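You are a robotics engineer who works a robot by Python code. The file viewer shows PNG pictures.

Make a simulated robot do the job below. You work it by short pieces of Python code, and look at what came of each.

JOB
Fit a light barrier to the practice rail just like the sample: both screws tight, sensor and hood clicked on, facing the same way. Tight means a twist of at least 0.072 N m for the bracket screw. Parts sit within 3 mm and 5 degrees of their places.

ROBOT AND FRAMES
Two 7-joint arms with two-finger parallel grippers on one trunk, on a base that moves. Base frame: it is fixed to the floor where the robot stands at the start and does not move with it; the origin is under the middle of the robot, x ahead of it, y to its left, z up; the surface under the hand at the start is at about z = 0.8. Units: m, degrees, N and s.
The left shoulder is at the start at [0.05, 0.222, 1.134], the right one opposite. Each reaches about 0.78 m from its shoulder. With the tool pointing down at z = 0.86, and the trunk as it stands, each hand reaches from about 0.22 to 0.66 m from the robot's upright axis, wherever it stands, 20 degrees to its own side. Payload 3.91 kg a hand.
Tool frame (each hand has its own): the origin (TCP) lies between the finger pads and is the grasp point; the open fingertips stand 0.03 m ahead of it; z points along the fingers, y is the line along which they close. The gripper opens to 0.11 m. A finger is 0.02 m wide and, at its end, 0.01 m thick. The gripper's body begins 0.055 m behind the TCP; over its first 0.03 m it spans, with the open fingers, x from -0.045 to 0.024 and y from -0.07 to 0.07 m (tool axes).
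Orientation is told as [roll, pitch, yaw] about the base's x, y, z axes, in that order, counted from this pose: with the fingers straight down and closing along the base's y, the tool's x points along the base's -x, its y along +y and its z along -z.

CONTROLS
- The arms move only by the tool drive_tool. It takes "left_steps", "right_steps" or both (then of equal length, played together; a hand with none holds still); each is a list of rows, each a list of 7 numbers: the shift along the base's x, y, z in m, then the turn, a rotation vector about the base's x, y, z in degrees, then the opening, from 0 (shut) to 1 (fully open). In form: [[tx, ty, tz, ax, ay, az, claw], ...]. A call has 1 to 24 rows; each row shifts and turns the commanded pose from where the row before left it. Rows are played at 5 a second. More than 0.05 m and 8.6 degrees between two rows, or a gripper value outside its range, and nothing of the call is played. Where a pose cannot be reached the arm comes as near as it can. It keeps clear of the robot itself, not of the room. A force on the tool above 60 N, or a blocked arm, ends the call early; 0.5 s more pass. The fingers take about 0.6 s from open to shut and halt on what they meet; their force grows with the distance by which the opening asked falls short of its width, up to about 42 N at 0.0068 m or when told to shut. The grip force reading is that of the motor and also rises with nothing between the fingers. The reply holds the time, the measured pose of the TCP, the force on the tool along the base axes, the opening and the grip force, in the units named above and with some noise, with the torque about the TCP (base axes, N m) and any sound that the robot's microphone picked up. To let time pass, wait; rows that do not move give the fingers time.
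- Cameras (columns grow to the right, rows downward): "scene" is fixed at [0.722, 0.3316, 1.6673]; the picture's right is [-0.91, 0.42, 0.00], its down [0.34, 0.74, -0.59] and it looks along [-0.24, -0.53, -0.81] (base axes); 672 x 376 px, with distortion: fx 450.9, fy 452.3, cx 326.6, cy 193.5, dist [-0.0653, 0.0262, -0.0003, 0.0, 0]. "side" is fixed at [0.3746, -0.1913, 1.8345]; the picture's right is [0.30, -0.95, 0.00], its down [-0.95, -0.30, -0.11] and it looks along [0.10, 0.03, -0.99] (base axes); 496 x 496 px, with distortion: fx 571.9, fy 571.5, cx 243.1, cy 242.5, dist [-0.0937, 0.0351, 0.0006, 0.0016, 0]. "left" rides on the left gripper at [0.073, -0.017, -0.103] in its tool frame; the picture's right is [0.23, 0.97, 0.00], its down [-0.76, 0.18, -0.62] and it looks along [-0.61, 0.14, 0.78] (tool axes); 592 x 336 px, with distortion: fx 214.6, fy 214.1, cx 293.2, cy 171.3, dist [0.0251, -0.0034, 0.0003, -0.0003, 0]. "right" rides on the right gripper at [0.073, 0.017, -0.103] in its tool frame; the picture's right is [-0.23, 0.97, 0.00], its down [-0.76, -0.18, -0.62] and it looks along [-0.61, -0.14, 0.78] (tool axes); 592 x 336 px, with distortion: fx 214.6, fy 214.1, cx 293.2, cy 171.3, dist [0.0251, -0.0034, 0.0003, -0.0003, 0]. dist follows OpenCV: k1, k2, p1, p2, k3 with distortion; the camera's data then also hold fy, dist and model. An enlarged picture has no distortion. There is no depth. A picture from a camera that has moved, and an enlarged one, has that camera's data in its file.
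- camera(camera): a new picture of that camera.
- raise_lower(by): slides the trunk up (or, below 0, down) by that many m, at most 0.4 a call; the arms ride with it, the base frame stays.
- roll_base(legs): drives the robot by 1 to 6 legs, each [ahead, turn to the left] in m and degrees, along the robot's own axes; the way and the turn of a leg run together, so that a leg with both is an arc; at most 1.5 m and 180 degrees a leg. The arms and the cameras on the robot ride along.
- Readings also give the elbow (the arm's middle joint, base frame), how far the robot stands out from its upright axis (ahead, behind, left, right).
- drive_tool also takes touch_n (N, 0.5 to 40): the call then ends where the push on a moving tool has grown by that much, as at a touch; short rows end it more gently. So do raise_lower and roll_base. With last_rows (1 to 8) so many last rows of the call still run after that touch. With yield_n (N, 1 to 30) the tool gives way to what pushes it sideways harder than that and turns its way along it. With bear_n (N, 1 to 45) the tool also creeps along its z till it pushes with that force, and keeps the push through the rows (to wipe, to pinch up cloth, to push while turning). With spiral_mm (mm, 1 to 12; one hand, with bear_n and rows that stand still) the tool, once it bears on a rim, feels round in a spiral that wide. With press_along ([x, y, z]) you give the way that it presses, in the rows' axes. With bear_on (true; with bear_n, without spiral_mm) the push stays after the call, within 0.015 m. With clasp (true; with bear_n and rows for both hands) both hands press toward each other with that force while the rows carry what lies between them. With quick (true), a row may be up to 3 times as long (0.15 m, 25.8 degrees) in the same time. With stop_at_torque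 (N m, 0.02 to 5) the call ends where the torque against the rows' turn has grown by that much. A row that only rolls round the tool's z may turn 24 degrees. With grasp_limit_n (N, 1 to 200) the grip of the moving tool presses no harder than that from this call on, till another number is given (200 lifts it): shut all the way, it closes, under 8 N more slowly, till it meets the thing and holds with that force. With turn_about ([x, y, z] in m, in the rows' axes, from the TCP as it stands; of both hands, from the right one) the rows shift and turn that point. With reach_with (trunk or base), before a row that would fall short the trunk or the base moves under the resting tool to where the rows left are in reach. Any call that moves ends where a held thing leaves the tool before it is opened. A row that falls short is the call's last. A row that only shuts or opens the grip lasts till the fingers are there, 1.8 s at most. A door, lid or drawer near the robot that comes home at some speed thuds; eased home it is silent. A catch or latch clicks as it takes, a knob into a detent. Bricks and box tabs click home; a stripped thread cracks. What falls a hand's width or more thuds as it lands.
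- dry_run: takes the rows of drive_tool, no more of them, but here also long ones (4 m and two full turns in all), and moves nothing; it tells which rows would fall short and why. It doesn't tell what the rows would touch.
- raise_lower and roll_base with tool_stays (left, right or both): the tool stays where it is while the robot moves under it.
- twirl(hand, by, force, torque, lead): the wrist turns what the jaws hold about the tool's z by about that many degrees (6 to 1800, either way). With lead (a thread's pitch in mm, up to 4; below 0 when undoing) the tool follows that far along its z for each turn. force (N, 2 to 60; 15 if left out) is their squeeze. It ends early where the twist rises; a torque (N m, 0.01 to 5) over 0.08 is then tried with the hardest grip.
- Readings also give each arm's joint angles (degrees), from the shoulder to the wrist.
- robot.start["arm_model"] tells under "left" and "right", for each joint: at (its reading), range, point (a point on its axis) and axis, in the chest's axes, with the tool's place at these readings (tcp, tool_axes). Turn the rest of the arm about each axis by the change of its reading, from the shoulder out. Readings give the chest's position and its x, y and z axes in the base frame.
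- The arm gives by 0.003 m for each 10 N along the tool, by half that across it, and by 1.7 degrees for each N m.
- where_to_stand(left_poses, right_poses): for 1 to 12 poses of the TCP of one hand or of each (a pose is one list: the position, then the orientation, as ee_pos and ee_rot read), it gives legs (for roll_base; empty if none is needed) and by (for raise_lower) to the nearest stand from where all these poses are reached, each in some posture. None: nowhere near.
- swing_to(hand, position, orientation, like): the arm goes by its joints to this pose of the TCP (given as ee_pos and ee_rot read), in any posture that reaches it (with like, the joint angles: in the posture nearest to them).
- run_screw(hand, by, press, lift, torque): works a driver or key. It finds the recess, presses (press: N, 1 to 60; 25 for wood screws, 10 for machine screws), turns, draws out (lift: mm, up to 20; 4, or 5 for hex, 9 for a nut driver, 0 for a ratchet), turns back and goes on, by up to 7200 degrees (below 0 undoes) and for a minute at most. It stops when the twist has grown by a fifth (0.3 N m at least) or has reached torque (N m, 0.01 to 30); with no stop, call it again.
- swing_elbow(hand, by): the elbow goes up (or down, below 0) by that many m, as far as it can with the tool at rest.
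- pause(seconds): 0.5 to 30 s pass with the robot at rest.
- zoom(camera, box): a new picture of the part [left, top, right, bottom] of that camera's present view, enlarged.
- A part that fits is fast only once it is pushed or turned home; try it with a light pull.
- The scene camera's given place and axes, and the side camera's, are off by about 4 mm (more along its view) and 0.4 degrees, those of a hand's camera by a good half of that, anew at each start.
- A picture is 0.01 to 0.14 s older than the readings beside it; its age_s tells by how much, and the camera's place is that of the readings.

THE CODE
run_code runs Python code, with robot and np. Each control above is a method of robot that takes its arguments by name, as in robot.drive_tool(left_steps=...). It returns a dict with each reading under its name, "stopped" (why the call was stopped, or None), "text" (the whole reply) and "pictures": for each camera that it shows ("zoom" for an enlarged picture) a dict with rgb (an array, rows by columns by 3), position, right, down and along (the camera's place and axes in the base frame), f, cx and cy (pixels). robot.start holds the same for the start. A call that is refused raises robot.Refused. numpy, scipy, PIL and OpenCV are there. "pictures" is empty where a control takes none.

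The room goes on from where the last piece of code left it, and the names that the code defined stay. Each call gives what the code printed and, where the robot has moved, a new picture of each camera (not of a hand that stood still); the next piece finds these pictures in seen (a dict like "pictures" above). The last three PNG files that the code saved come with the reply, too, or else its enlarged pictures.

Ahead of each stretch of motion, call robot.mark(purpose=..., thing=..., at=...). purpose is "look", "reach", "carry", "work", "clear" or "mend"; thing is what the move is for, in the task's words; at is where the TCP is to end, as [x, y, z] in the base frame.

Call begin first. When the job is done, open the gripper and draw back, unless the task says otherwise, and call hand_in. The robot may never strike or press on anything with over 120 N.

Request:
begin()

```text
The code runs in /workdir/runs/start0.
time_s: 0.0
left_ee_pos: [0.4028, 0.025, 1.1459]
left_ee_rot: [0.0, 0.0, 0.1]
left_contact_force: [0.9, 0.4, 0.7]
left_wrist_torque: [-0.04, 0.02, 0.01]
left_finger_gap: 0.1099
left_finger_force: 0.0
left_joint angles: [115.0, 16.9, -83.7, 87.4, -66.1, 103.8, -105.1]
left_elbow: [0.3107, 0.2902, 1.2593]
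right_ee_pos: [0.3702, -0.2829, 1.1458]
right_ee_rot: [0.0, -0.1, -0.2]
right_contact_force: [1.2, 0.4, 0.2]
right_wrist_torque: [0.0, 0.01, 0.0]
right_finger_gap: 0.1099
right_finger_force: 0.0
right_joint angles: [-19.5, 130.0, 38.8, 106.2, -50.5, 90.8, -143.0]
right_elbow: [0.131, -0.439, 1.3183]
trunk travel left (down, up): [-0.376, 0.106]
robot x, y, heading: [-0.0002, 0.0019, -0.3]
stands out: [0.448, 0.293, 0.35, 0.517]
chest position: [0.0003, -0.0014, 1.1345]
chest axes: [[1.0, 0.0, 0.0], [0.0, 1.0, 0.0], [0.0, 0.0, 1.0]]
at 0 s; pictures: scene, right, left, side
```

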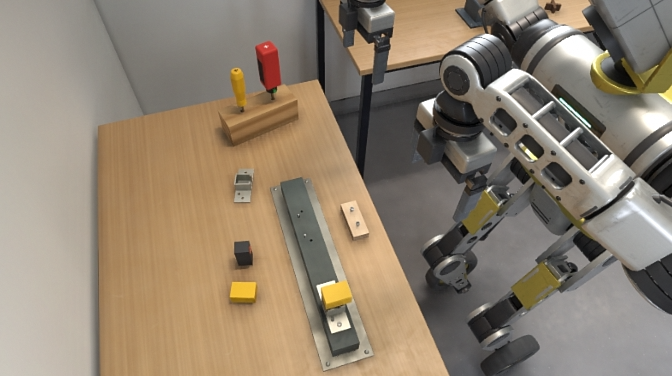

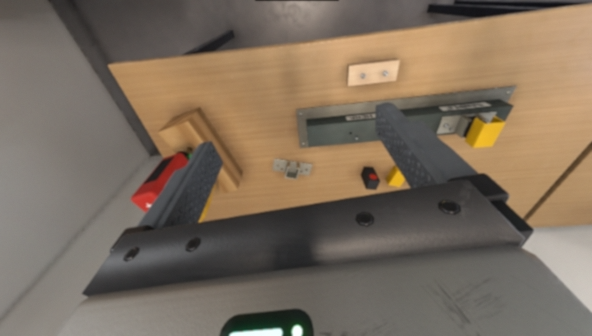

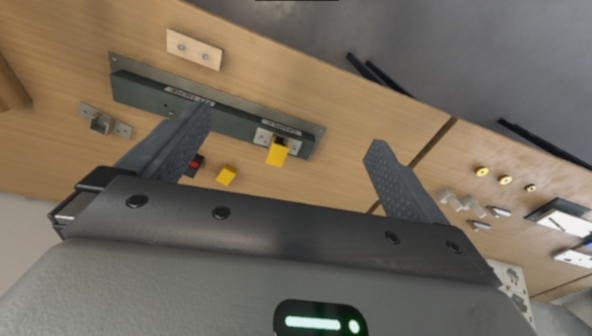

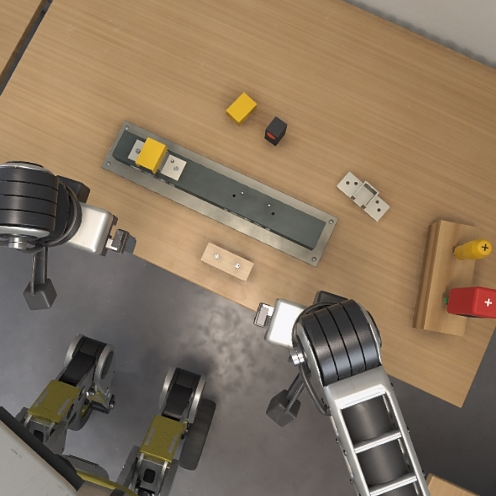

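```python
from PIL import Image
import json
print({k:(v if k not in('pictures',) else None) for k,v in robot.start.items()})
def save(p,name,scale=1):
    im=Image.fromarray(p['rgb'] if isinstance(p,dict) else p)
    if scale!=1: im=im.resize((int(im.width*scale),int(im.height*scale)),Image.LANCZOS)
    im.save(name)
Z={}
def zoom(cam,box,name):
    r=robot.zoom(camera=cam,box=box)
    p=r['pictures']['zoom']; Z[name]=p; save(p,name+'.png')
    print(name,p['rgb'].shape,{k:v for k,v in p.items() if k!='rgb'})
    return p
zoom('side',[110,115,200,205],'s_sample')
zoom('side',[215,165,295,245],'s_holes')
zoom('side',[322,155,402,235],'s_bracket')
```

```text
{'stopped': None, 'text': 'time_s: 0.0\nleft_ee_pos: [0.4028, 0.025, 1.1459]\nleft_ee_rot: [0.0, 0.0, 0.1]\nleft_contact_force: [0.9, 0.4, 0.7]\nleft_wrist_torque: [-0.04, 0.02, 0.01]\nleft_finger_gap: 0.1099\nleft_finger_force: 0.0\nleft_joint angles: [115.0, 16.9, -83.7, 87.4, -66.1, 103.8, -105.1]\nleft_elbow: [0.3107, 0.2902, 1.2593]\nright_ee_pos: [0.3702, -0.2829, 1.1458]\nright_ee_rot: [0.0, -0.1, -0.2]\nright_contact_force: [1.2, 0.4, 0.2]\nright_wrist_torque: [0.0, 0.01, 0.0]\nright_finger_gap: 0.1099\nright_finger_force: 0.0\nright_joint angles: [-19.5, 130.0, 38.8, 106.2, -50.5, 90.8, -143.0]\nright_elbow: [0.131, -0.439, 1.3183]\ntrunk travel left (down, up): [-0.376, 0.106]\nrobot x, y, heading: [-0.0002, 0.0019, -0.3]\nstands out: [0.448, 0.293, 0.35, 0.517]\nchest position: [0.0003, -0.0014, 1.1345]\nchest axes: [[1.0, 0.0, 0.0], [0.0, 1.0, 0.0], [0.0, 0.0, 1.0]]', 'time_s': 0.0, 'left_ee_pos': [0.4028, 0.025, 1.1459], 'left_ee_rot': [0.0, 0.0, 0.1], 'left_contact_force': [0.9, 0.4, 0.7], 'left_wrist_torque': [-0.04, 0.02, 0.01], 'left_finger_gap': 0.1099, 'left_finger_force': 0.0, 'left_joint angles':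 [115.0, 16.9, -83.7, 87.4, -66.1, 103.8, -105.1], 'left_elbow': [0.3107, 0.2902, 1.2593], 'right_ee_pos': [0.3702, -0.2829, 1.1458], 'right_ee_rot': [0.0, -0.1, -0.2], 'right_contact_force': [1.2, 0.4, 0.2], 'right_wrist_torque': [0.0, 0.01, 0.0], 'right_finger_gap': 0.1099, 'right_finger_force': 0.0, 'right_joint angles': [-19.5, 130.0, 38.8, 106.2, -50.5, 90.8, -143.0], 'right_elbow': [0.131, -0.439, 1.3183], 'trunk travel left (down, up)': [-0.376, 0.106], 'robot x, y, heading': [-0.0002, 0.0019, -0.3], 'stands out': [0.448, 0.293, 0.35, 0.517], 'chest position': [0.0003, -0.0014, 1.1345], 'chest axes': [[1.0, 0.0, 0.0], [0.0, 1.0, 0.0], [0.0, 0.0, 1.0]], 'pictures': None, 'arm_model': {'left': {'at': [115.03, 16.86, -83.72, 87.36, -66.06, 103.83, -105.13], 'range': [[-66.0, 170.0], [-23.0, 147.0], [-147.0, 147.0], [2.0, 144.0], [-164.0, 164.0], [-115.0, 115.0], [-172.0, 172.0]], 'point': [[0.05, 0.1578, 0.0], [0.05, 0.2222, 0.0], [0.1274, 0.2481, 0.0361], [0.3124, 0.2895, 0.1249], [0.353, 0.2099, 0.1549], [0.4029, 0.0264, 0.2018], [0.4029, 0.0264, 0.1468]], 'axis': [[0.0, -1.0, 0.0], [-0.423, 0.0, 0.9061], [-0.8672, -0.2901, -0.4048], [0.4493, -0.1047, -0.8872], [-0.2547, 0.9369, -0.2396], [0.965, 0.2624, 0.0003], [-0.0004, 0.0005, 1.0]], 'slides': [False, False, False, False, False, False, False], 'tcp': [0.4029, 0.0263, 0.0118], 'tool_axes': [[-1.0, -0.0015, -0.0004], [-0.0015, 1.0, -0.0005], [0.0004, -0.0005, -1.0]]}, 'right': {'at': [-19.52, 130.04, 38.8, 106.23, -50.53, 90.82, -142.99], 'range': [[-66.0, 170.0], [-23.0, 147.0], [-147.0, 147.0], [2.0, 144.0], [-164.0, 164.0], [-115.0, 115.0], [-172.0, 172.0]], 'point': [[0.05, -0.1578, 0.0], [0.05, -0.2222, 0.0], [0.0692, -0.2906, 0.0541], [0.1319, -0.442, 0.1843], [0.2146, -0.3991, 0.1984], [0.3711, -0.2813, 0.2012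], [0.3711, -0.2813, 0.1462]], 'axis': [[0.0, -1.0, 0.0], [-0.9425, 0.0, 0.3341], [0.2149, -0.7656, 0.6064], [-0.3913, 0.5014, 0.7717], [0.799, 0.6011, 0.0147], [-0.6012, 0.7991, -0.0004], [0.0005, -0.0001, -1.0]], 'slides': [False, False, False, False, False, False, False], 'tcp': [0.3712, -0.2813, 0.0112], 'tool_axes': [[-1.0, 0.0009, -0.0005], [0.0009, 1.0, -0.0001], [0.0005, -0.0001, -1.0]]}}}
s_sample (496, 496, 3) {'position': array([ 0.3746, -0.1913,  1.8345]), 'right': array([ 0.3042, -0.9526,  0.    ]), 'down': array([-0.947 , -0.3024, -0.108 ]), 'along': array([ 0.1029,  0.0329, -0.9941]), 'f': 3102.3, 'cx': 730.1, 'cy': 699.9, 'age_s': 0.13}
s_holes (496, 496, 3) {'position': array([ 0.3746, -0.1913,  1.8345]), 'right': array([ 0.3042, -0.9526,  0.    ]), 'down': array([-0.947 , -0.3024, -0.108 ]), 'along': array([ 0.1029,  0.0329, -0.9941]), 'f': 3533.4, 'cx': 174.5, 'cy': 480.2, 'age_s': 0.13}
s_bracket (496, 496, 3) {'position': array([ 0.3746, -0.1913,  1.8345]), 'right': array([ 0.3042, -0.9526,  0.    ]), 'down': array([-0.947 , -0.3024, -0.108 ]), 'along': array([ 0.1029,  0.0329, -0.9941]), 'f': 3496.6, 'cx': -483.2, 'cy': 541.1, 'age_s': 0.13}
at 0 s; pictures: s_sample.png, s_holes.png, s_bracket.png
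```

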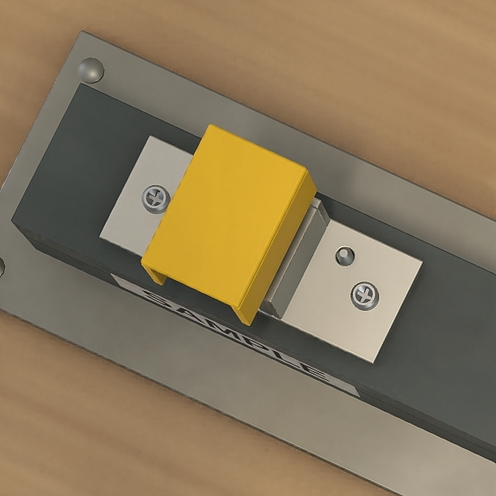

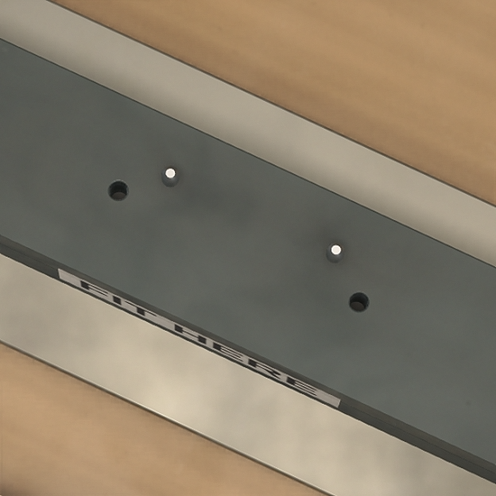

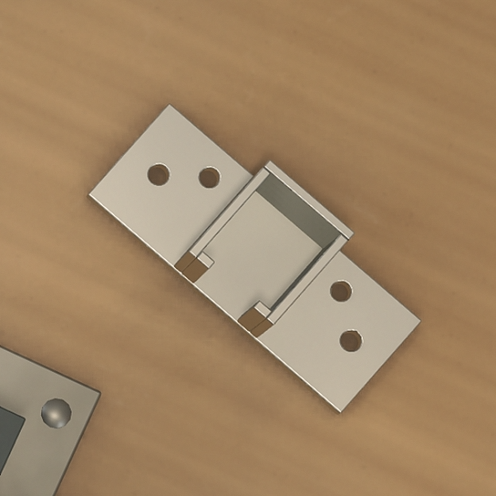

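```python
zoom('side',[215,80,295,160],'s_sens')
zoom('side',[187,222,267,302],'s_screws')
zoom('side',[396,215,496,340],'s_drivers')
```

```text
s_sens (496, 496, 3) {'position': array([ 0.3746, -0.1913,  1.8345]), 'right': array([ 0.3042, -0.9526,  0.    ]), 'down': array([-0.947 , -0.3024, -0.108 ]), 'along': array([ 0.1029,  0.0329, -0.9941]), 'f': 3489.2, 'cx': 175.2, 'cy': 1000.6, 'age_s': 0.13}
s_screws (496, 496, 3) {'position': array([ 0.3746, -0.1913,  1.8345]), 'right': array([ 0.3042, -0.9526,  0.    ]), 'down': array([-0.947 , -0.3024, -0.108 ]), 'along': array([ 0.1029,  0.0329, -0.9941]), 'f': 3537.1, 'cx': 348.0, 'cy': 126.9, 'age_s': 0.13}
s_drivers (496, 496, 3) {'position': array([ 0.3746, -0.1913,  1.8345]), 'right': array([ 0.3042, -0.9526,  0.    ]), 'down': array([-0.947 , -0.3024, -0.108 ]), 'along': array([ 0.1029,  0.0329, -0.9941]), 'f': 2227.4, 'cx': -531.0, 'cy': 109.2, 'age_s': 0.13}
at 0 s; pictures: s_sens.png, s_screws.png, s_drivers.png
```

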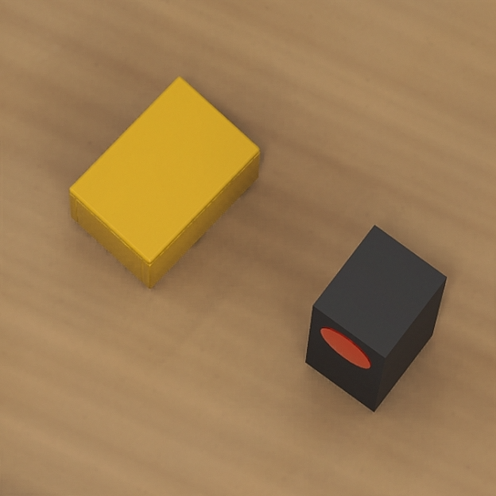

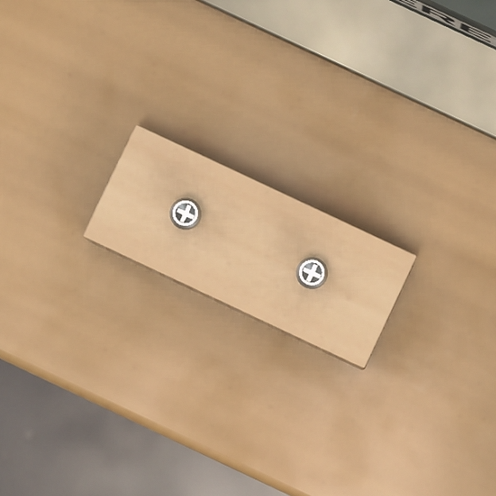

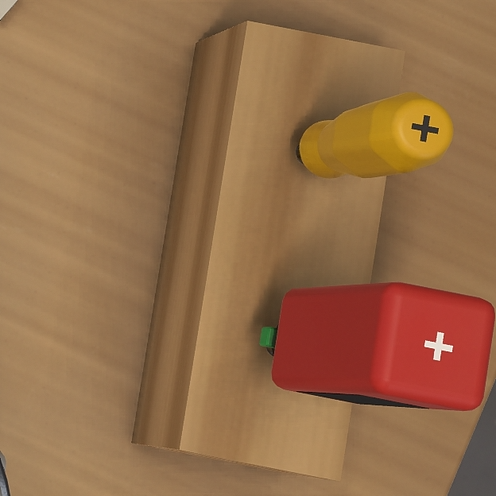

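```python
zoom('scene',[290,272,400,345],'c_sample')
zoom('scene',[195,235,305,310],'c_sens')
zoom('scene',[200,30,320,150],'c_drivers')
```

```text
c_sample (378, 672, 3) {'position': array([0.722 , 0.3316, 1.6673]), 'right': array([-0.9093,  0.4162,  0.    ]), 'down': array([ 0.3369,  0.7362, -0.587 ]), 'along': array([-0.2443, -0.5337, -0.8096]), 'f': 2302.1, 'cx': 240.9, 'cy': -400.5, 'age_s': 0.123}
c_sens (378, 672, 3) {'position': array([0.722 , 0.3316, 1.6673]), 'right': array([-0.9093,  0.4162,  0.    ]), 'down': array([ 0.3369,  0.7362, -0.587 ]), 'along': array([-0.2443, -0.5337, -0.8096]), 'f': 2244.7, 'cx': 720.5, 'cy': -206.2, 'age_s': 0.123}
c_drivers (378, 672, 3) {'position': array([0.722 , 0.3316, 1.6673]), 'right': array([-0.9093,  0.4162,  0.    ]), 'down': array([ 0.3369,  0.7362, -0.587 ]), 'along': array([-0.2443, -0.5337, -0.8096]), 'f': 1399.8, 'cx': 545.3, 'cy': 512.1, 'age_s': 0.123}
at 0 s; pictures: c_sample.png, c_sens.png, c_drivers.png
```

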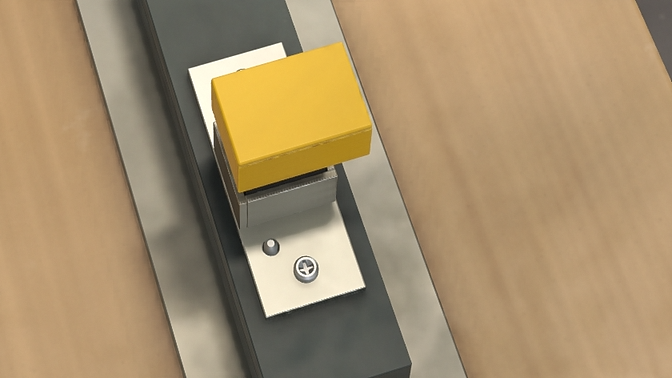

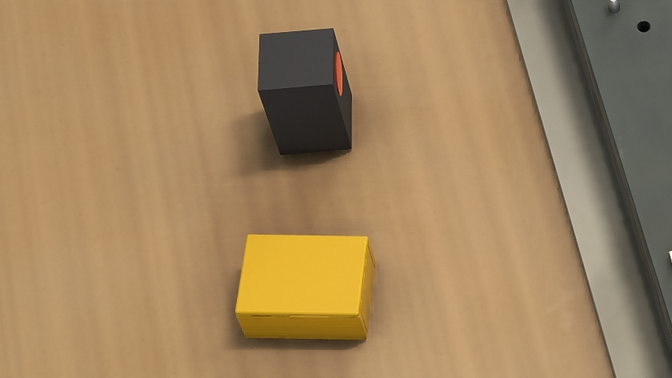

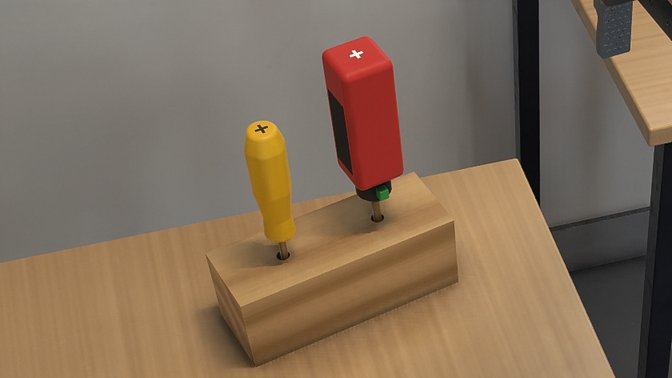

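```python
zoom('left',[235,110,325,175],'l_sample')
zoom('right',[425,90,525,155],'r_sample')
zoom('right',[340,150,420,200],'r_sens')
```

```text
l_sample (335, 592, 3) {'position': array([0.329 , 0.0087, 1.2477]), 'right': array([-2.283e-01,  9.736e-01,  1.000e-04]), 'down': array([0.7611, 0.1784, 0.6237]), 'along': array([ 0.6072,  0.1425, -0.7817]), 'f': 1102.8, 'cx': 363.5, 'cy': 315.3, 'age_s': 0.1}
r_sample (335, 592, 3) {'position': array([ 0.2987, -0.2643,  1.2483]), 'right': array([ 2.291e-01,  9.734e-01, -2.000e-04]), 'down': array([ 0.7608, -0.1789,  0.6238]), 'along': array([ 0.6072, -0.143 , -0.7816]), 'f': 1111.1, 'cx': -628.5, 'cy': 417.5, 'age_s': 0.123}
r_sens (335, 592, 3) {'position': array([ 0.2987, -0.2643,  1.2483]), 'right': array([ 2.291e-01,  9.734e-01, -2.000e-04]), 'down': array([ 0.7608, -0.1789,  0.6238]), 'along': array([ 0.6072, -0.143 , -0.7816]), 'f': 1434.5, 'cx': -280.8, 'cy': 142.4, 'age_s': 0.123}
at 0 s; pictures: l_sample.png, r_sample.png, r_sens.png
```

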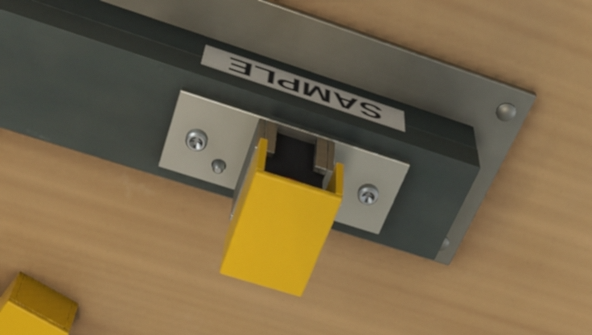

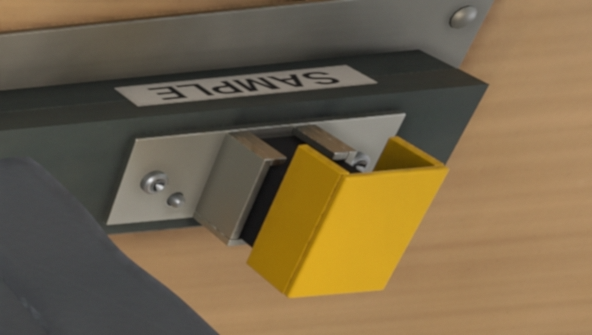

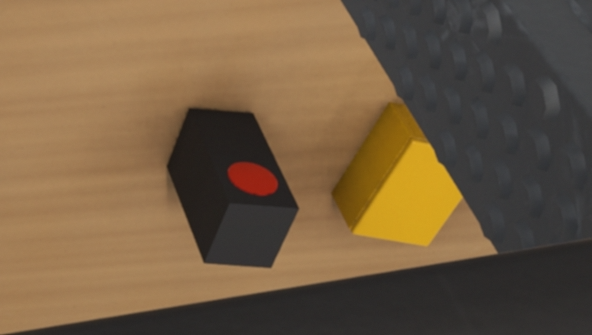

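```python
zoom('left',[205,158,250,193],'l_hood')
zoom('side',[219,86,263,130],'s_hood')
zoom('scene',[220,276,268,310],'c_hood')
```

```text
l_hood (335, 592, 3) {'position': array([0.329 , 0.0087, 1.2477]), 'right': array([-2.283e-01,  9.736e-01,  1.000e-04]), 'down': array([0.7611, 0.1784, 0.6237]), 'along': array([ 0.6072,  0.1425, -0.7817]), 'f': 2046.9, 'cx': 920.5, 'cy': 127.2, 'age_s': 0.1}
s_hood (496, 496, 3) {'position': array([ 0.3746, -0.1913,  1.8345]), 'right': array([ 0.3042, -0.9526,  0.    ]), 'down': array([-0.947 , -0.3024, -0.108 ]), 'along': array([ 0.1029,  0.0329, -0.9941]), 'f': 6333.4, 'cx': 272.2, 'cy': 1748.1, 'age_s': 0.13}
c_hood (378, 672, 3) {'position': array([0.722 , 0.3316, 1.6673]), 'right': array([-0.9093,  0.4162,  0.    ]), 'down': array([ 0.3369,  0.7362, -0.587 ]), 'along': array([-0.2443, -0.5337, -0.8096]), 'f': 4930.5, 'cx': 1244.7, 'cy': -902.7, 'age_s': 0.123}
at 0 s; pictures: l_hood.png, s_hood.png, c_hood.png
```

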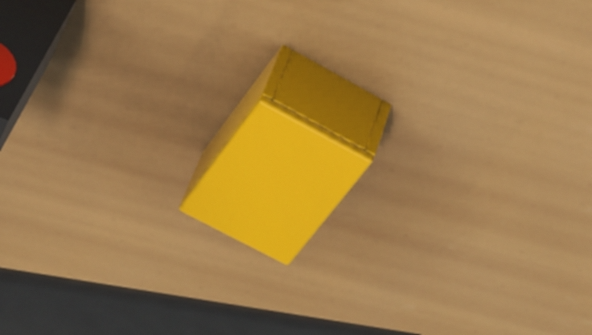

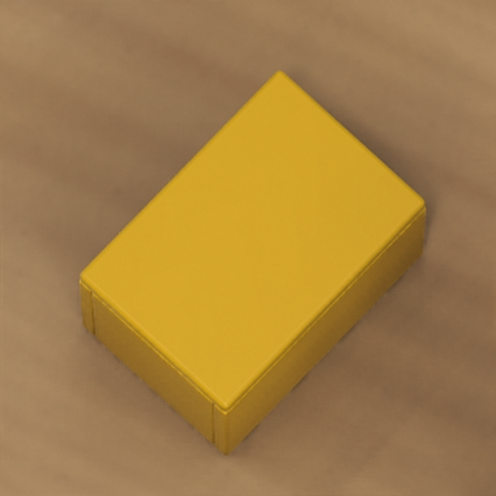

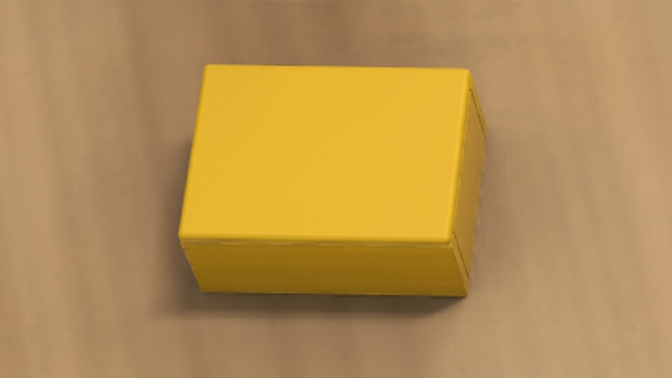

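```python
zoom('scene',[205,160,285,210],'c_bracket')
zoom('scene',[265,200,345,250],'c_holes')
zoom('scene',[315,195,395,245],'c_screws')
```

```text
c_bracket (378, 672, 3) {'position': array([0.722 , 0.3316, 1.6673]), 'right': array([-0.9093,  0.4162,  0.    ]), 'down': array([ 0.3369,  0.7362, -0.587 ]), 'along': array([-0.2443, -0.5337, -0.8096]), 'f': 3393.9, 'cx': 952.7, 'cy': 252.7, 'age_s': 0.123}
c_holes (378, 672, 3) {'position': array([0.722 , 0.3316, 1.6673]), 'right': array([-0.9093,  0.4162,  0.    ]), 'down': array([ 0.3369,  0.7362, -0.587 ]), 'along': array([-0.2443, -0.5337, -0.8096]), 'f': 3405.6, 'cx': 499.7, 'cy': -48.7, 'age_s': 0.123}
c_screws (378, 672, 3) {'position': array([0.722 , 0.3316, 1.6673]), 'right': array([-0.9093,  0.4162,  0.    ]), 'down': array([ 0.3369,  0.7362, -0.587 ]), 'along': array([-0.2443, -0.5337, -0.8096]), 'f': 3405.6, 'cx': 120.9, 'cy': -11.1, 'age_s': 0.123}
at 0 s; pictures: c_bracket.png, c_holes.png, c_screws.png
```

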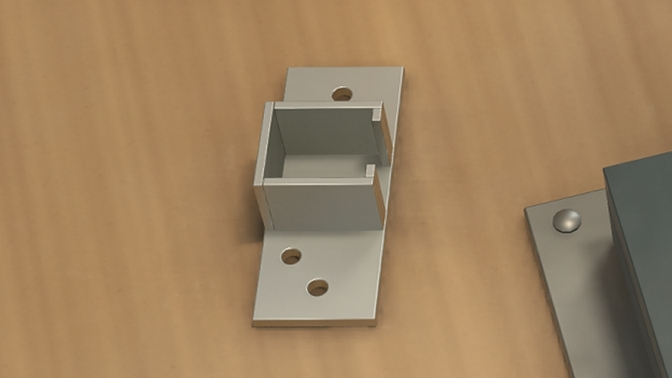

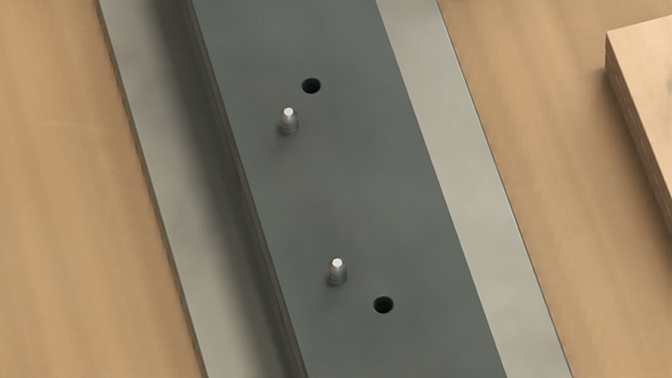

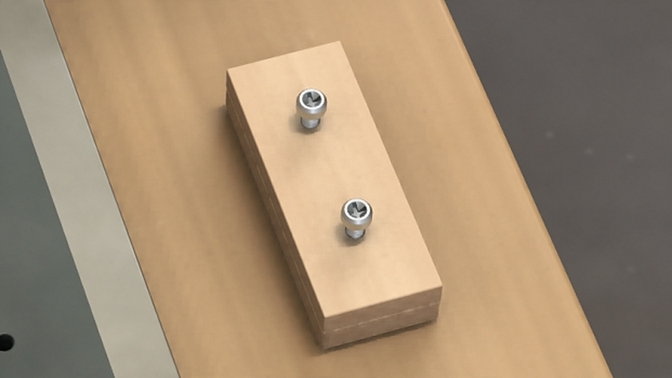

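```python
zoom('right',[262,150,322,186],'r_bracket')
zoom('right',[335,110,405,150],'r_holes')
zoom('right',[338,53,408,93],'r_screws')
```

```text
r_bracket (335, 592, 3) {'position': array([ 0.2987, -0.2643,  1.2483]), 'right': array([ 2.291e-01,  9.734e-01, -2.000e-04]), 'down': array([ 0.7608, -0.1789,  0.6238]), 'along': array([ 0.6072, -0.143 , -0.7816]), 'f': 1991.5, 'cx': 306.8, 'cy': 197.8, 'age_s': 0.123}
r_holes (335, 592, 3) {'position': array([ 0.2987, -0.2643,  1.2483]), 'right': array([ 2.291e-01,  9.734e-01, -2.000e-04]), 'down': array([ 0.7608, -0.1789,  0.6238]), 'along': array([ 0.6072, -0.143 , -0.7816]), 'f': 1793.1, 'cx': -342.3, 'cy': 512.0, 'age_s': 0.123}
r_screws (335, 592, 3) {'position': array([ 0.2987, -0.2643,  1.2483]), 'right': array([ 2.291e-01,  9.734e-01, -2.000e-04]), 'down': array([ 0.7608, -0.1789,  0.6238]), 'along': array([ 0.6072, -0.143 , -0.7816]), 'f': 1800.5, 'cx': -368.2, 'cy': 987.3, 'age_s': 0.123}
at 0 s; pictures: r_bracket.png, r_holes.png, r_screws.png
```

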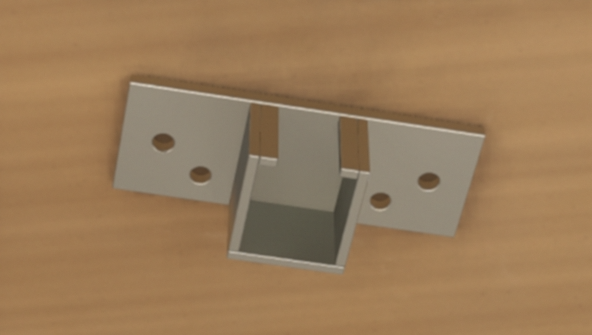

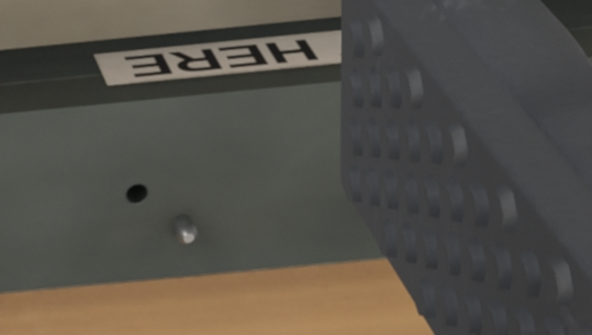

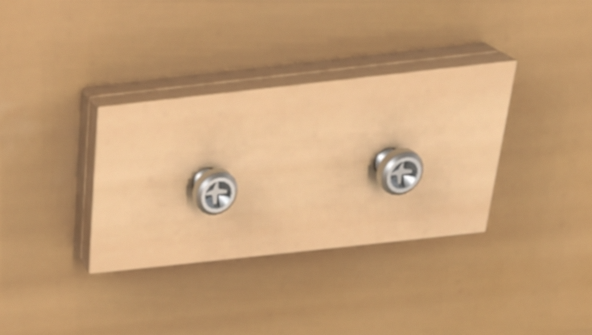

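```python
zoom('left',[70,97,142,143],'l_bracket')
zoom('left',[140,80,220,125],'l_holes')
zoom('left',[155,25,235,75],'l_screws')
```

```text
l_bracket (335, 592, 3) {'position': array([0.329 , 0.0087, 1.2477]), 'right': array([-2.283e-01,  9.736e-01,  1.000e-04]), 'down': array([0.7611, 0.1784, 0.6237]), 'along': array([ 0.6072,  0.1425, -0.7817]), 'f': 1569.8, 'cx': 1639.1, 'cy': 537.5, 'age_s': 0.1}
l_holes (335, 592, 3) {'position': array([0.329 , 0.0087, 1.2477]), 'right': array([-2.283e-01,  9.736e-01,  1.000e-04]), 'down': array([0.7611, 0.1784, 0.6237]), 'along': array([ 0.6072,  0.1425, -0.7817]), 'f': 1592.4, 'cx': 1126.7, 'cy': 674.6, 'age_s': 0.1}
l_screws (335, 592, 3) {'position': array([0.329 , 0.0087, 1.2477]), 'right': array([-2.283e-01,  9.736e-01,  1.000e-04]), 'down': array([0.7611, 0.1784, 0.6237]), 'along': array([ 0.6072,  0.1425, -0.7817]), 'f': 1443.9, 'cx': 947.6, 'cy': 975.3, 'age_s': 0.1}
at 0 s; pictures: l_bracket.png, l_holes.png, l_screws.png
```

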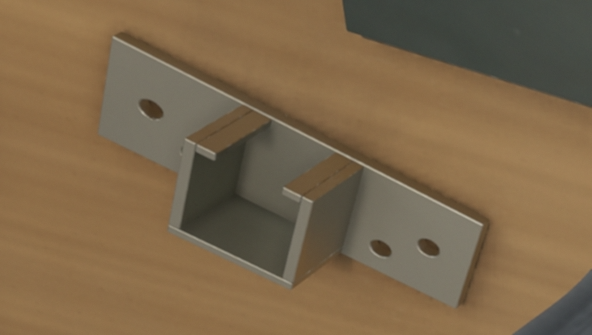

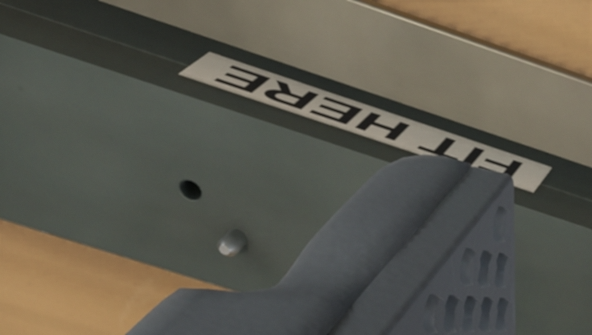

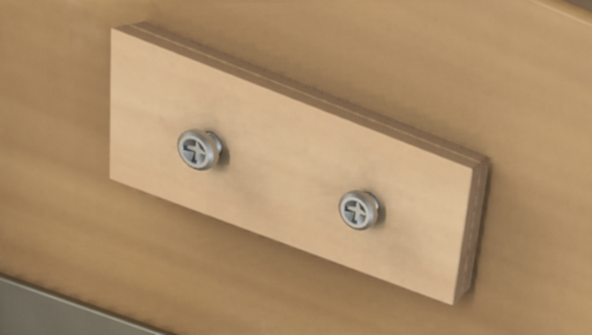

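```python
from scipy.optimize import least_squares
from scipy.spatial.transform import Rotation as Rot
CAMOF={'s':'side','c':'scene','l':'left','r':'right'}
OBS={}
OBS['s_bracket']=dict(bsL=(158,174),bpL=(209,177),bpR=(341,291),bsR=(350.5,340.5),bFL=(89,194),bBL=(169,104),bBR=(420,321),bFR=(340,411),btBL=(269,161),btBR=(354,234))
OBS['c_bracket']=dict(bsL=(317.5,287.5),bpL=(291,256),bsR=(342,94),bBL=(252,320),bFL=(376,319),bFR=(404,67),bBR=(288,67),btBL=(254,185),btBR=(266,102))
OBS['r_bracket']=dict(bsR=(163,142.5),bpR=(200.5,175),bpL=(380,201),bsL=(429,181.5),bFR=(131,82),bBR=(114,187),bFL=(484,135),bBL=(454,235),btBR=(228,258),btBL=(342,273))
OBS['l_bracket']=dict(bsR=(151,109),bpL=(380.5,248.5),bsL=(428,247),bFR=(113,37),bBR=(99,133),bFL=(483,224),bBL=(457,307),btBR=(168,231),btBL=(291,288))
OBS['s_holes']=dict(hL=(118,190),hR=(358.7,301.5),pL=(170,173.5),pR=(336,249.5))
OBS['c_holes']=dict(hL=(383.5,304.5),hR=(311,86),pL=(337,262.5),pR=(288.5,111.5))
OBS['r_holes']=dict(hR=(136.5,193),pR=(188,237))
OBS['l_holes']=dict(hR=(190.5,189),pR=(226,248))
OBS['s_screws']=dict(scL=(185,213),scR=(312,272.5),kBL=(137,125),kFL=(84,236),kBR=(417,256),kFR=(364,367))
OBS['c_screws']=dict(scL=(357,211),scR=(312,100.5),kBR=(227,69),kFR=(340,41),kFL=(442,286),kBL=(324,318))
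OBS['r_screws']=dict(scR=(217,194),scL=(402,174),kFR=(98,107),kBR=(89,273),kFL=(517,60),kBL=(486,231))
OBS['l_screws']=dict(scR=(195,151),scL=(355,211),kFR=(111,28),kBR=(110,178),kFL=(473,168),kBL=(454,305))
OBS['s_sens']=dict(nBL=(376,225),nBR=(447,277),nFR=(386,358),nFL=(313,306),nbFL=(306,362),nbFR=(375,412))
OBS['c_sens']=dict(nBR=(260,34),nFR=(333,28),nFL=(333,84),nBL=(258,91),nbFL=(352,149))
OBS['r_sens']=dict(nFR=(229,203),nFL=(298,208),nBL=(271,267),nBR=(204,262),nbFR=(189,108),nbFL=(252,113))
OBS['s_hood']=dict(oBL=(279,70),oBR=(426,204),oFR=(226,408),oFL=(79,277))
OBS['c_hood']=dict(oBR=(206,65),oFR=(471,69),oFL=(452,240),oBL=(179,237))
OBS['l_hood']=dict(oFR=(263,99),oFL=(373,159),oBL=(289,265),oBR=(179,209))
OBS['s_sample']=dict(SoBL=(210,124),SoBR=(308,169),SoFR=(240,308),SoFL=(141,262),SsR=(365,295),SsL=(155,198),SBR=(422,260),SFR=(373,363),SBL=(149,135),SFL=(99,237),rivBL=(91,70))
OBS['c_sample']=dict(SoBR=(211,79),SoFR=(342,42),SoFL=(372,125),SoBL=(238,163),SsL=(306,267),SBL=(266,316),SFL=(366,287),SBR=(188,69),SFR=(282,42))
OBS['l_sample']=dict(SoFR=(255,172),SoFL=(335,195),SoBL=(301,296),SoBR=(220,272),SsR=(195,141),SsL=(368,196),SFR=(181,91),SBR=(159,166),SFL=(409,165),SBL=(378,234))
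OBS['r_sample']=dict(SoFR=(346,177),SoFL=(448,168),SoBL=(384,290),SoBR=(288,297),SsR=(154,183),SFR=(135,139),SBR=(107,224),SFL=(405,114))
OBS['s_drivers']=dict(eTop=(438.5,346),yTop=(425,128),wBL=(246,20),wFL=(181,450),wFR=(341,481),wBR=(405,50))
OBS['c_drivers']=dict(eTop=(356.5,54.5),yTop=(261.5,128.5),wBL=(242,308),wFL=(455,221),wFR=(415,172),wBR=(206,255))
def camR(p):
    R=np.stack([p['right'],p['down'],p['along']],1).astype(float)
    u,s,vt=np.linalg.svd(R); return u@vt
CAL={c:np.zeros(6) for c in CAMOF.values()}
def pose(p,cal):
    R=camR(p); return np.array(p['position'])+R@cal[:3], R@Rot.from_rotvec(cal[3:]).as_matrix()
def proj(p,X,cal):
    o,R=pose(p,cal); q=(np.asarray(X)-o)@R
    return np.stack([p['f']*q[...,0]/q[...,2]+p['cx'],p['f']*q[...,1]/q[...,2]+p['cy']],-1)
def ray(p,uv,cal):
    o,R=pose(p,cal); d=R@np.array([(uv[0]-p['cx'])/p['f'],(uv[1]-p['cy'])/p['f'],1]); return o,d/np.linalg.norm(d)
def calof(n): return CAL[CAMOF[n[0]]]
def tri(obs):
    A=np.zeros((3,3));b=np.zeros(3)
    for n,uv in obs:
        o,d=ray(Z[n],uv,calof(n)); M=np.eye(3)-np.outer(d,d); A+=M;b+=M@o
    return np.linalg.solve(A,b)
def onz(n,uv,z):
    o,d=ray(Z[n],uv,calof(n)); return o+d*(z-o[2])/d[2]
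P={}
def BA(verbose=True):
    pts={}
    for n,d in OBS.items():
        for k,uv in d.items(): pts.setdefault(k,[]).append((n,uv))
    pts={k:v for k,v in pts.items() if len(v)>1}
    names=list(pts); cams=list(CAL)
    x0=np.concatenate([CAL[c] for c in cams]+[tri(pts[k]) for k in names])
    sig={'side':[.003,.003,.005]+[np.radians(.3)]*3,'scene':[.003,.003,.005]+[np.radians(.3)]*3,'left':[.0016,.0016,.003]+[np.radians(.18)]*3,'right':[.0016,.0016,.003]+[np.radians(.18)]*3}
    idx={k:i for i,k in enumerate(names)}
    def res(x,det=False):
        cal={c:x[6*i:6*i+6] for i,c in enumerate(cams)}; X=x[24:].reshape(-1,3); r=[];D={}
        for n,d in OBS.items():
            ks=[k for k in d if k in idx]
            if not ks: continue
            e=proj(Z[n],X[[idx[k] for k in ks]],cal[CAMOF[n[0]]])-np.array([d[k] for k in ks]); r.append(e.ravel()/1.0); D[n]=dict(zip(ks,np.round(e,1).tolist()))
        for c in cams: r.append(cal[c]/np.array(sig[c]))
        return D if det else np.concatenate(r)
    s=least_squares(res,x0,x_scale=1e-3,loss='soft_l1',f_scale=2)
    for i,c in enumerate(cams): CAL[c]=s.x[6*i:6*i+6]
    cov=np.linalg.inv(s.jac.T@s.jac); sd=np.sqrt(np.diag(cov))
    for k in names: P[k]=s.x[24+3*idx[k]:27+3*idx[k]]
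    if verbose:
        for c in cams: print(c,np.round(CAL[c][:3]*1000,1),np.round(np.degrees(CAL[c][3:]),2))
        for k in names: print(k,np.round(P[k],4),np.round(sd[24+3*idx[k]:27+3*idx[k]]*1000,1))
        for n,d in res(s.x,True).items():
            print(n,{k:v for k,v in d.items() if max(map(abs,v))>1.5})
np.set_printoptions(suppress=True,precision=4,linewidth=160)
BA()
```

```text
side [-0.7 -0.2 -5. ] [-0.    0.18 -0.13]
scene [0.3 1.2 9.9] [ 0.11 -0.18 -0.2 ]
left [ 0.2  1.6 -0.2] [ 0.1  -0.03  0.11]
right [-0.7 -0.9  0.2] [-0.1   0.16  0.09]
bsL [ 0.6479 -0.31    0.8022] [2.6 1.9 3.2]
bpL [ 0.6518 -0.3249  0.8021] [2.6 1.9 3.2]
bpR [ 0.6304 -0.3726  0.8024] [2.6 2.1 3.4]
bsR [ 0.6169 -0.3797  0.8023] [2.5 2.1 3.3]
bFL [ 0.6356 -0.2918  0.8016] [2.5 1.8 3.2]
bBL [ 0.67   -0.3069  0.8012] [2.7 1.9 3.2]
bBR [ 0.6292 -0.3979  0.8019] [2.6 2.2 3.3]
bFR [ 0.5951 -0.3827  0.8021] [2.4 2.1 3.3]
btBL [ 0.6556 -0.3374  0.8258] [2.6 1.9 3.1]
btBR [ 0.6424 -0.367   0.8262] [2.6 2.  3.1]
hL [ 0.5534 -0.1196  0.8389] [2.1 1.5 3. ]
hR [ 0.5437 -0.1953  0.8384] [2.1 1.5 3. ]
pL [ 0.5613 -0.1329  0.8466] [2.1 1.5 3. ]
pR [ 0.5547 -0.1846  0.8463] [2.1 1.5 2.9]
scL [ 0.4417 -0.1237  0.8281] [1.8 1.4 3. ]
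scR [ 0.4366 -0.1634  0.8282] [1.8 1.5 3. ]
kBL [ 0.4627 -0.1011  0.8172] [1.9 1.5 3.1]
kFL [ 0.4271 -0.0967  0.8173] [1.8 1.5 3.1]
kBR [ 0.4511 -0.1904  0.8174] [1.9 1.5 3.1]
kFR [ 0.4157 -0.1858  0.8175] [1.8 1.5 3.1]
nBL [ 0.7105 -0.1472  0.8557] [2.7 1.6 2.9]
nBR [ 0.7018 -0.1717  0.8561] [2.7 1.6 2.9]
nFR [ 0.6735 -0.1621  0.8562] [2.6 1.6 2.9]
nFL [ 0.6818 -0.1375  0.856 ] [2.6 1.5 2.9]
nbFL [ 0.682  -0.1375  0.7991] [2.7 1.6 3.2]
nbFR [ 0.6734 -0.1622  0.7997] [2.7 1.6 3.4]
oBL [ 0.7478 -0.0754  0.8228] [2.9 1.7 3. ]
oBR [ 0.7335 -0.1056  0.8228] [2.8 1.6 3. ]
oFR [ 0.6897 -0.0847  0.823 ] [2.6 1.6 3. ]
oFL [ 0.7036 -0.0548  0.823 ] [2.7 1.6 3. ]
SoBL [0.5932 0.0452 0.9042] [2.2 1.7 2.6]
SoBR [0.5891 0.0124 0.9034] [2.2 1.6 2.6]
SoFR [0.5411 0.0183 0.9036] [2.  1.6 2.6]
SoFL [0.5452 0.051  0.9034] [2.  1.7 2.6]
SsR [ 0.5682 -0.0067  0.8447] [2.2 1.6 3. ]
SsL [0.5776 0.0691 0.846 ] [2.2 1.8 2.9]
SBR [ 0.5852 -0.0203  0.8424] [2.2 1.6 2.9]
SFR [ 0.5479 -0.0159  0.8422] [2.1 1.6 2.9]
SBL [0.5977 0.0785 0.8432] [2.3 1.9 2.9]
SFL [0.5605 0.0832 0.8422] [2.2 1.8 2.9]
eTop [ 0.4848 -0.529   1.0249] [2.  2.6 2.7]
yTop [ 0.5671 -0.5148  0.9952] [2.2 2.6 2.8]
wBL [ 0.6182 -0.4759  0.8673] [2.5 2.5 3.4]
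wFL [ 0.4286 -0.5001  0.8664] [2.  2.6 3.5]
wFR [ 0.437  -0.5693  0.8674] [2.1 3.  3.6]
wBR [ 0.6272 -0.5469  0.8657] [2.6 2.9 3.5]
s_bracket {}
c_bracket {}
r_bracket {}
l_bracket {}
s_holes {}
c_holes {}
r_holes {}
l_holes {}
s_screws {}
c_screws {}
r_screws {}
l_screws {}
s_sens {}
c_sens {}
r_sens {}
s_hood {}
c_hood {}
l_hood {'oFR': [-1.7, 0.5]}
s_sample {'SoFL': [1.6, 1.1]}
c_sample {}
l_sample {'SoFL': [6.1, 2.6]}
r_sample {}
s_drivers {}
c_drivers {}
at 0 s; pictures: none, as the robot has not moved
```

```python
del OBS['l_sample']['SoFL']
zoom('scene',[240,36,300,104],'c_ed')
zoom('right',[120,135,220,220],'r_ed')
zoom('side',[432,270,496,334],'s_ed')
```

```text
c_ed (378, 672, 3) {'position': array([0.722 , 0.3316, 1.6673]), 'right': array([-0.9093,  0.4162,  0.    ]), 'down': array([ 0.3369,  0.7362, -0.587 ]), 'along': array([-0.2443, -0.5337, -0.8096]), 'f': 2465.3, 'cx': 647.7, 'cy': 866.4, 'age_s': 0.123}
r_ed (335, 592, 3) {'position': array([ 0.2987, -0.2643,  1.2483]), 'right': array([ 0.2291,  0.9734, -0.0002]), 'down': array([ 0.7608, -0.1789,  0.6238]), 'along': array([ 0.6072, -0.143 , -0.7816]), 'f': 845.9, 'cx': 775.7, 'cy': 143.0, 'age_s': 0.123}
s_ed (496, 496, 3) {'position': array([ 0.3746, -0.1913,  1.8345]), 'right': array([ 0.3042, -0.9526,  0.    ]), 'down': array([-0.947 , -0.3024, -0.108 ]), 'along': array([ 0.1029,  0.0329, -0.9941]), 'f': 4249.0, 'cx': -1415.9, 'cy': -201.0, 'age_s': 0.13}
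at 0 s; pictures: c_ed.png, r_ed.png, s_ed.png
```

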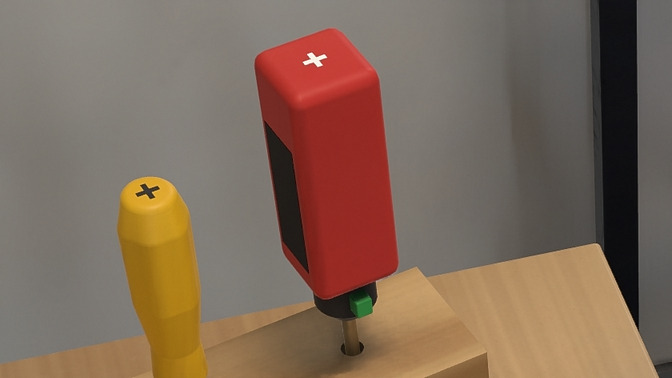

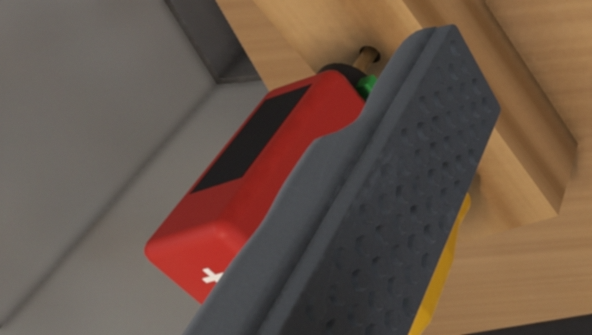

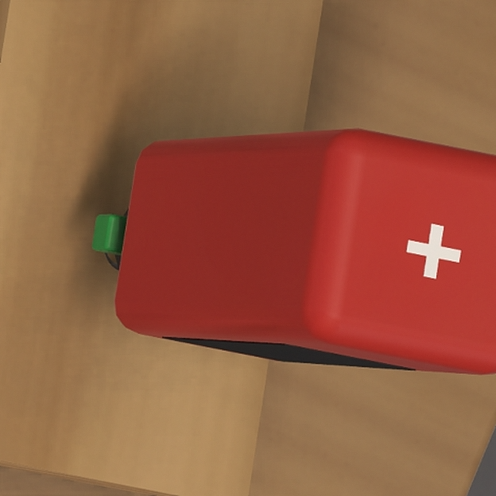

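```python
poses=[[0.632,-0.345,0.841,0,0,-24],[0.5485,-0.157,0.88,0,0,-7],[0.485,-0.529,0.98,0,0,-83],[0.485,-0.529,1.08,0,0,-83],[0.44,-0.124,0.99,0,0,-83],[0.553,-0.12,1.03,0,0,-83],[0.692,-0.155,0.865,0,0,-19],[0.719,-0.08,0.835,0,0,-25],[0.545,-0.157,0.92,0,0,173]]
print(robot.where_to_stand(right_poses=poses)['text'])
print(robot.where_to_stand(right_poses=poses[:6],left_poses=poses[6:])['text'])
zoom('side',[0,240,256,496],'s_legs')
zoom('scene',[300,100,672,376],'c_legs')
zoom('left',[296,0,592,168],'l_legs')
```

```text
legs: [[0.225, 0.0]]
by: -0.1
legs: [[0.0, -45.0], [0.3182, 0.0], [0.0, 45.0]]
by: 0.0
s_legs (496, 496, 3) {'position': array([ 0.3746, -0.1913,  1.8345]), 'right': array([ 0.3042, -0.9526,  0.    ]), 'down': array([-0.947 , -0.3024, -0.108 ]), 'along': array([ 0.1029,  0.0329, -0.9941]), 'f': 1071.1, 'cx': 471.6, 'cy': 4.8, 'age_s': 0.13}
c_legs (378, 672, 3) {'position': array([0.722 , 0.3316, 1.6673]), 'right': array([-0.9093,  0.4162,  0.    ]), 'down': array([ 0.3369,  0.7362, -0.587 ]), 'along': array([-0.2443, -0.5337, -0.8096]), 'f': 597.4, 'cx': 193.9, 'cy': 127.3, 'age_s': 0.123}
l_legs (335, 592, 3) {'position': array([0.329 , 0.0087, 1.2477]), 'right': array([-0.2283,  0.9736,  0.0001]), 'down': array([0.7611, 0.1784, 0.6237]), 'along': array([ 0.6072,  0.1425, -0.7817]), 'f': 432.7, 'cx': 1.5, 'cy': 341.3, 'age_s': 0.1}
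at 0 s; pictures: scene, side, s_legs.png, c_legs.png, l_legs.png
```

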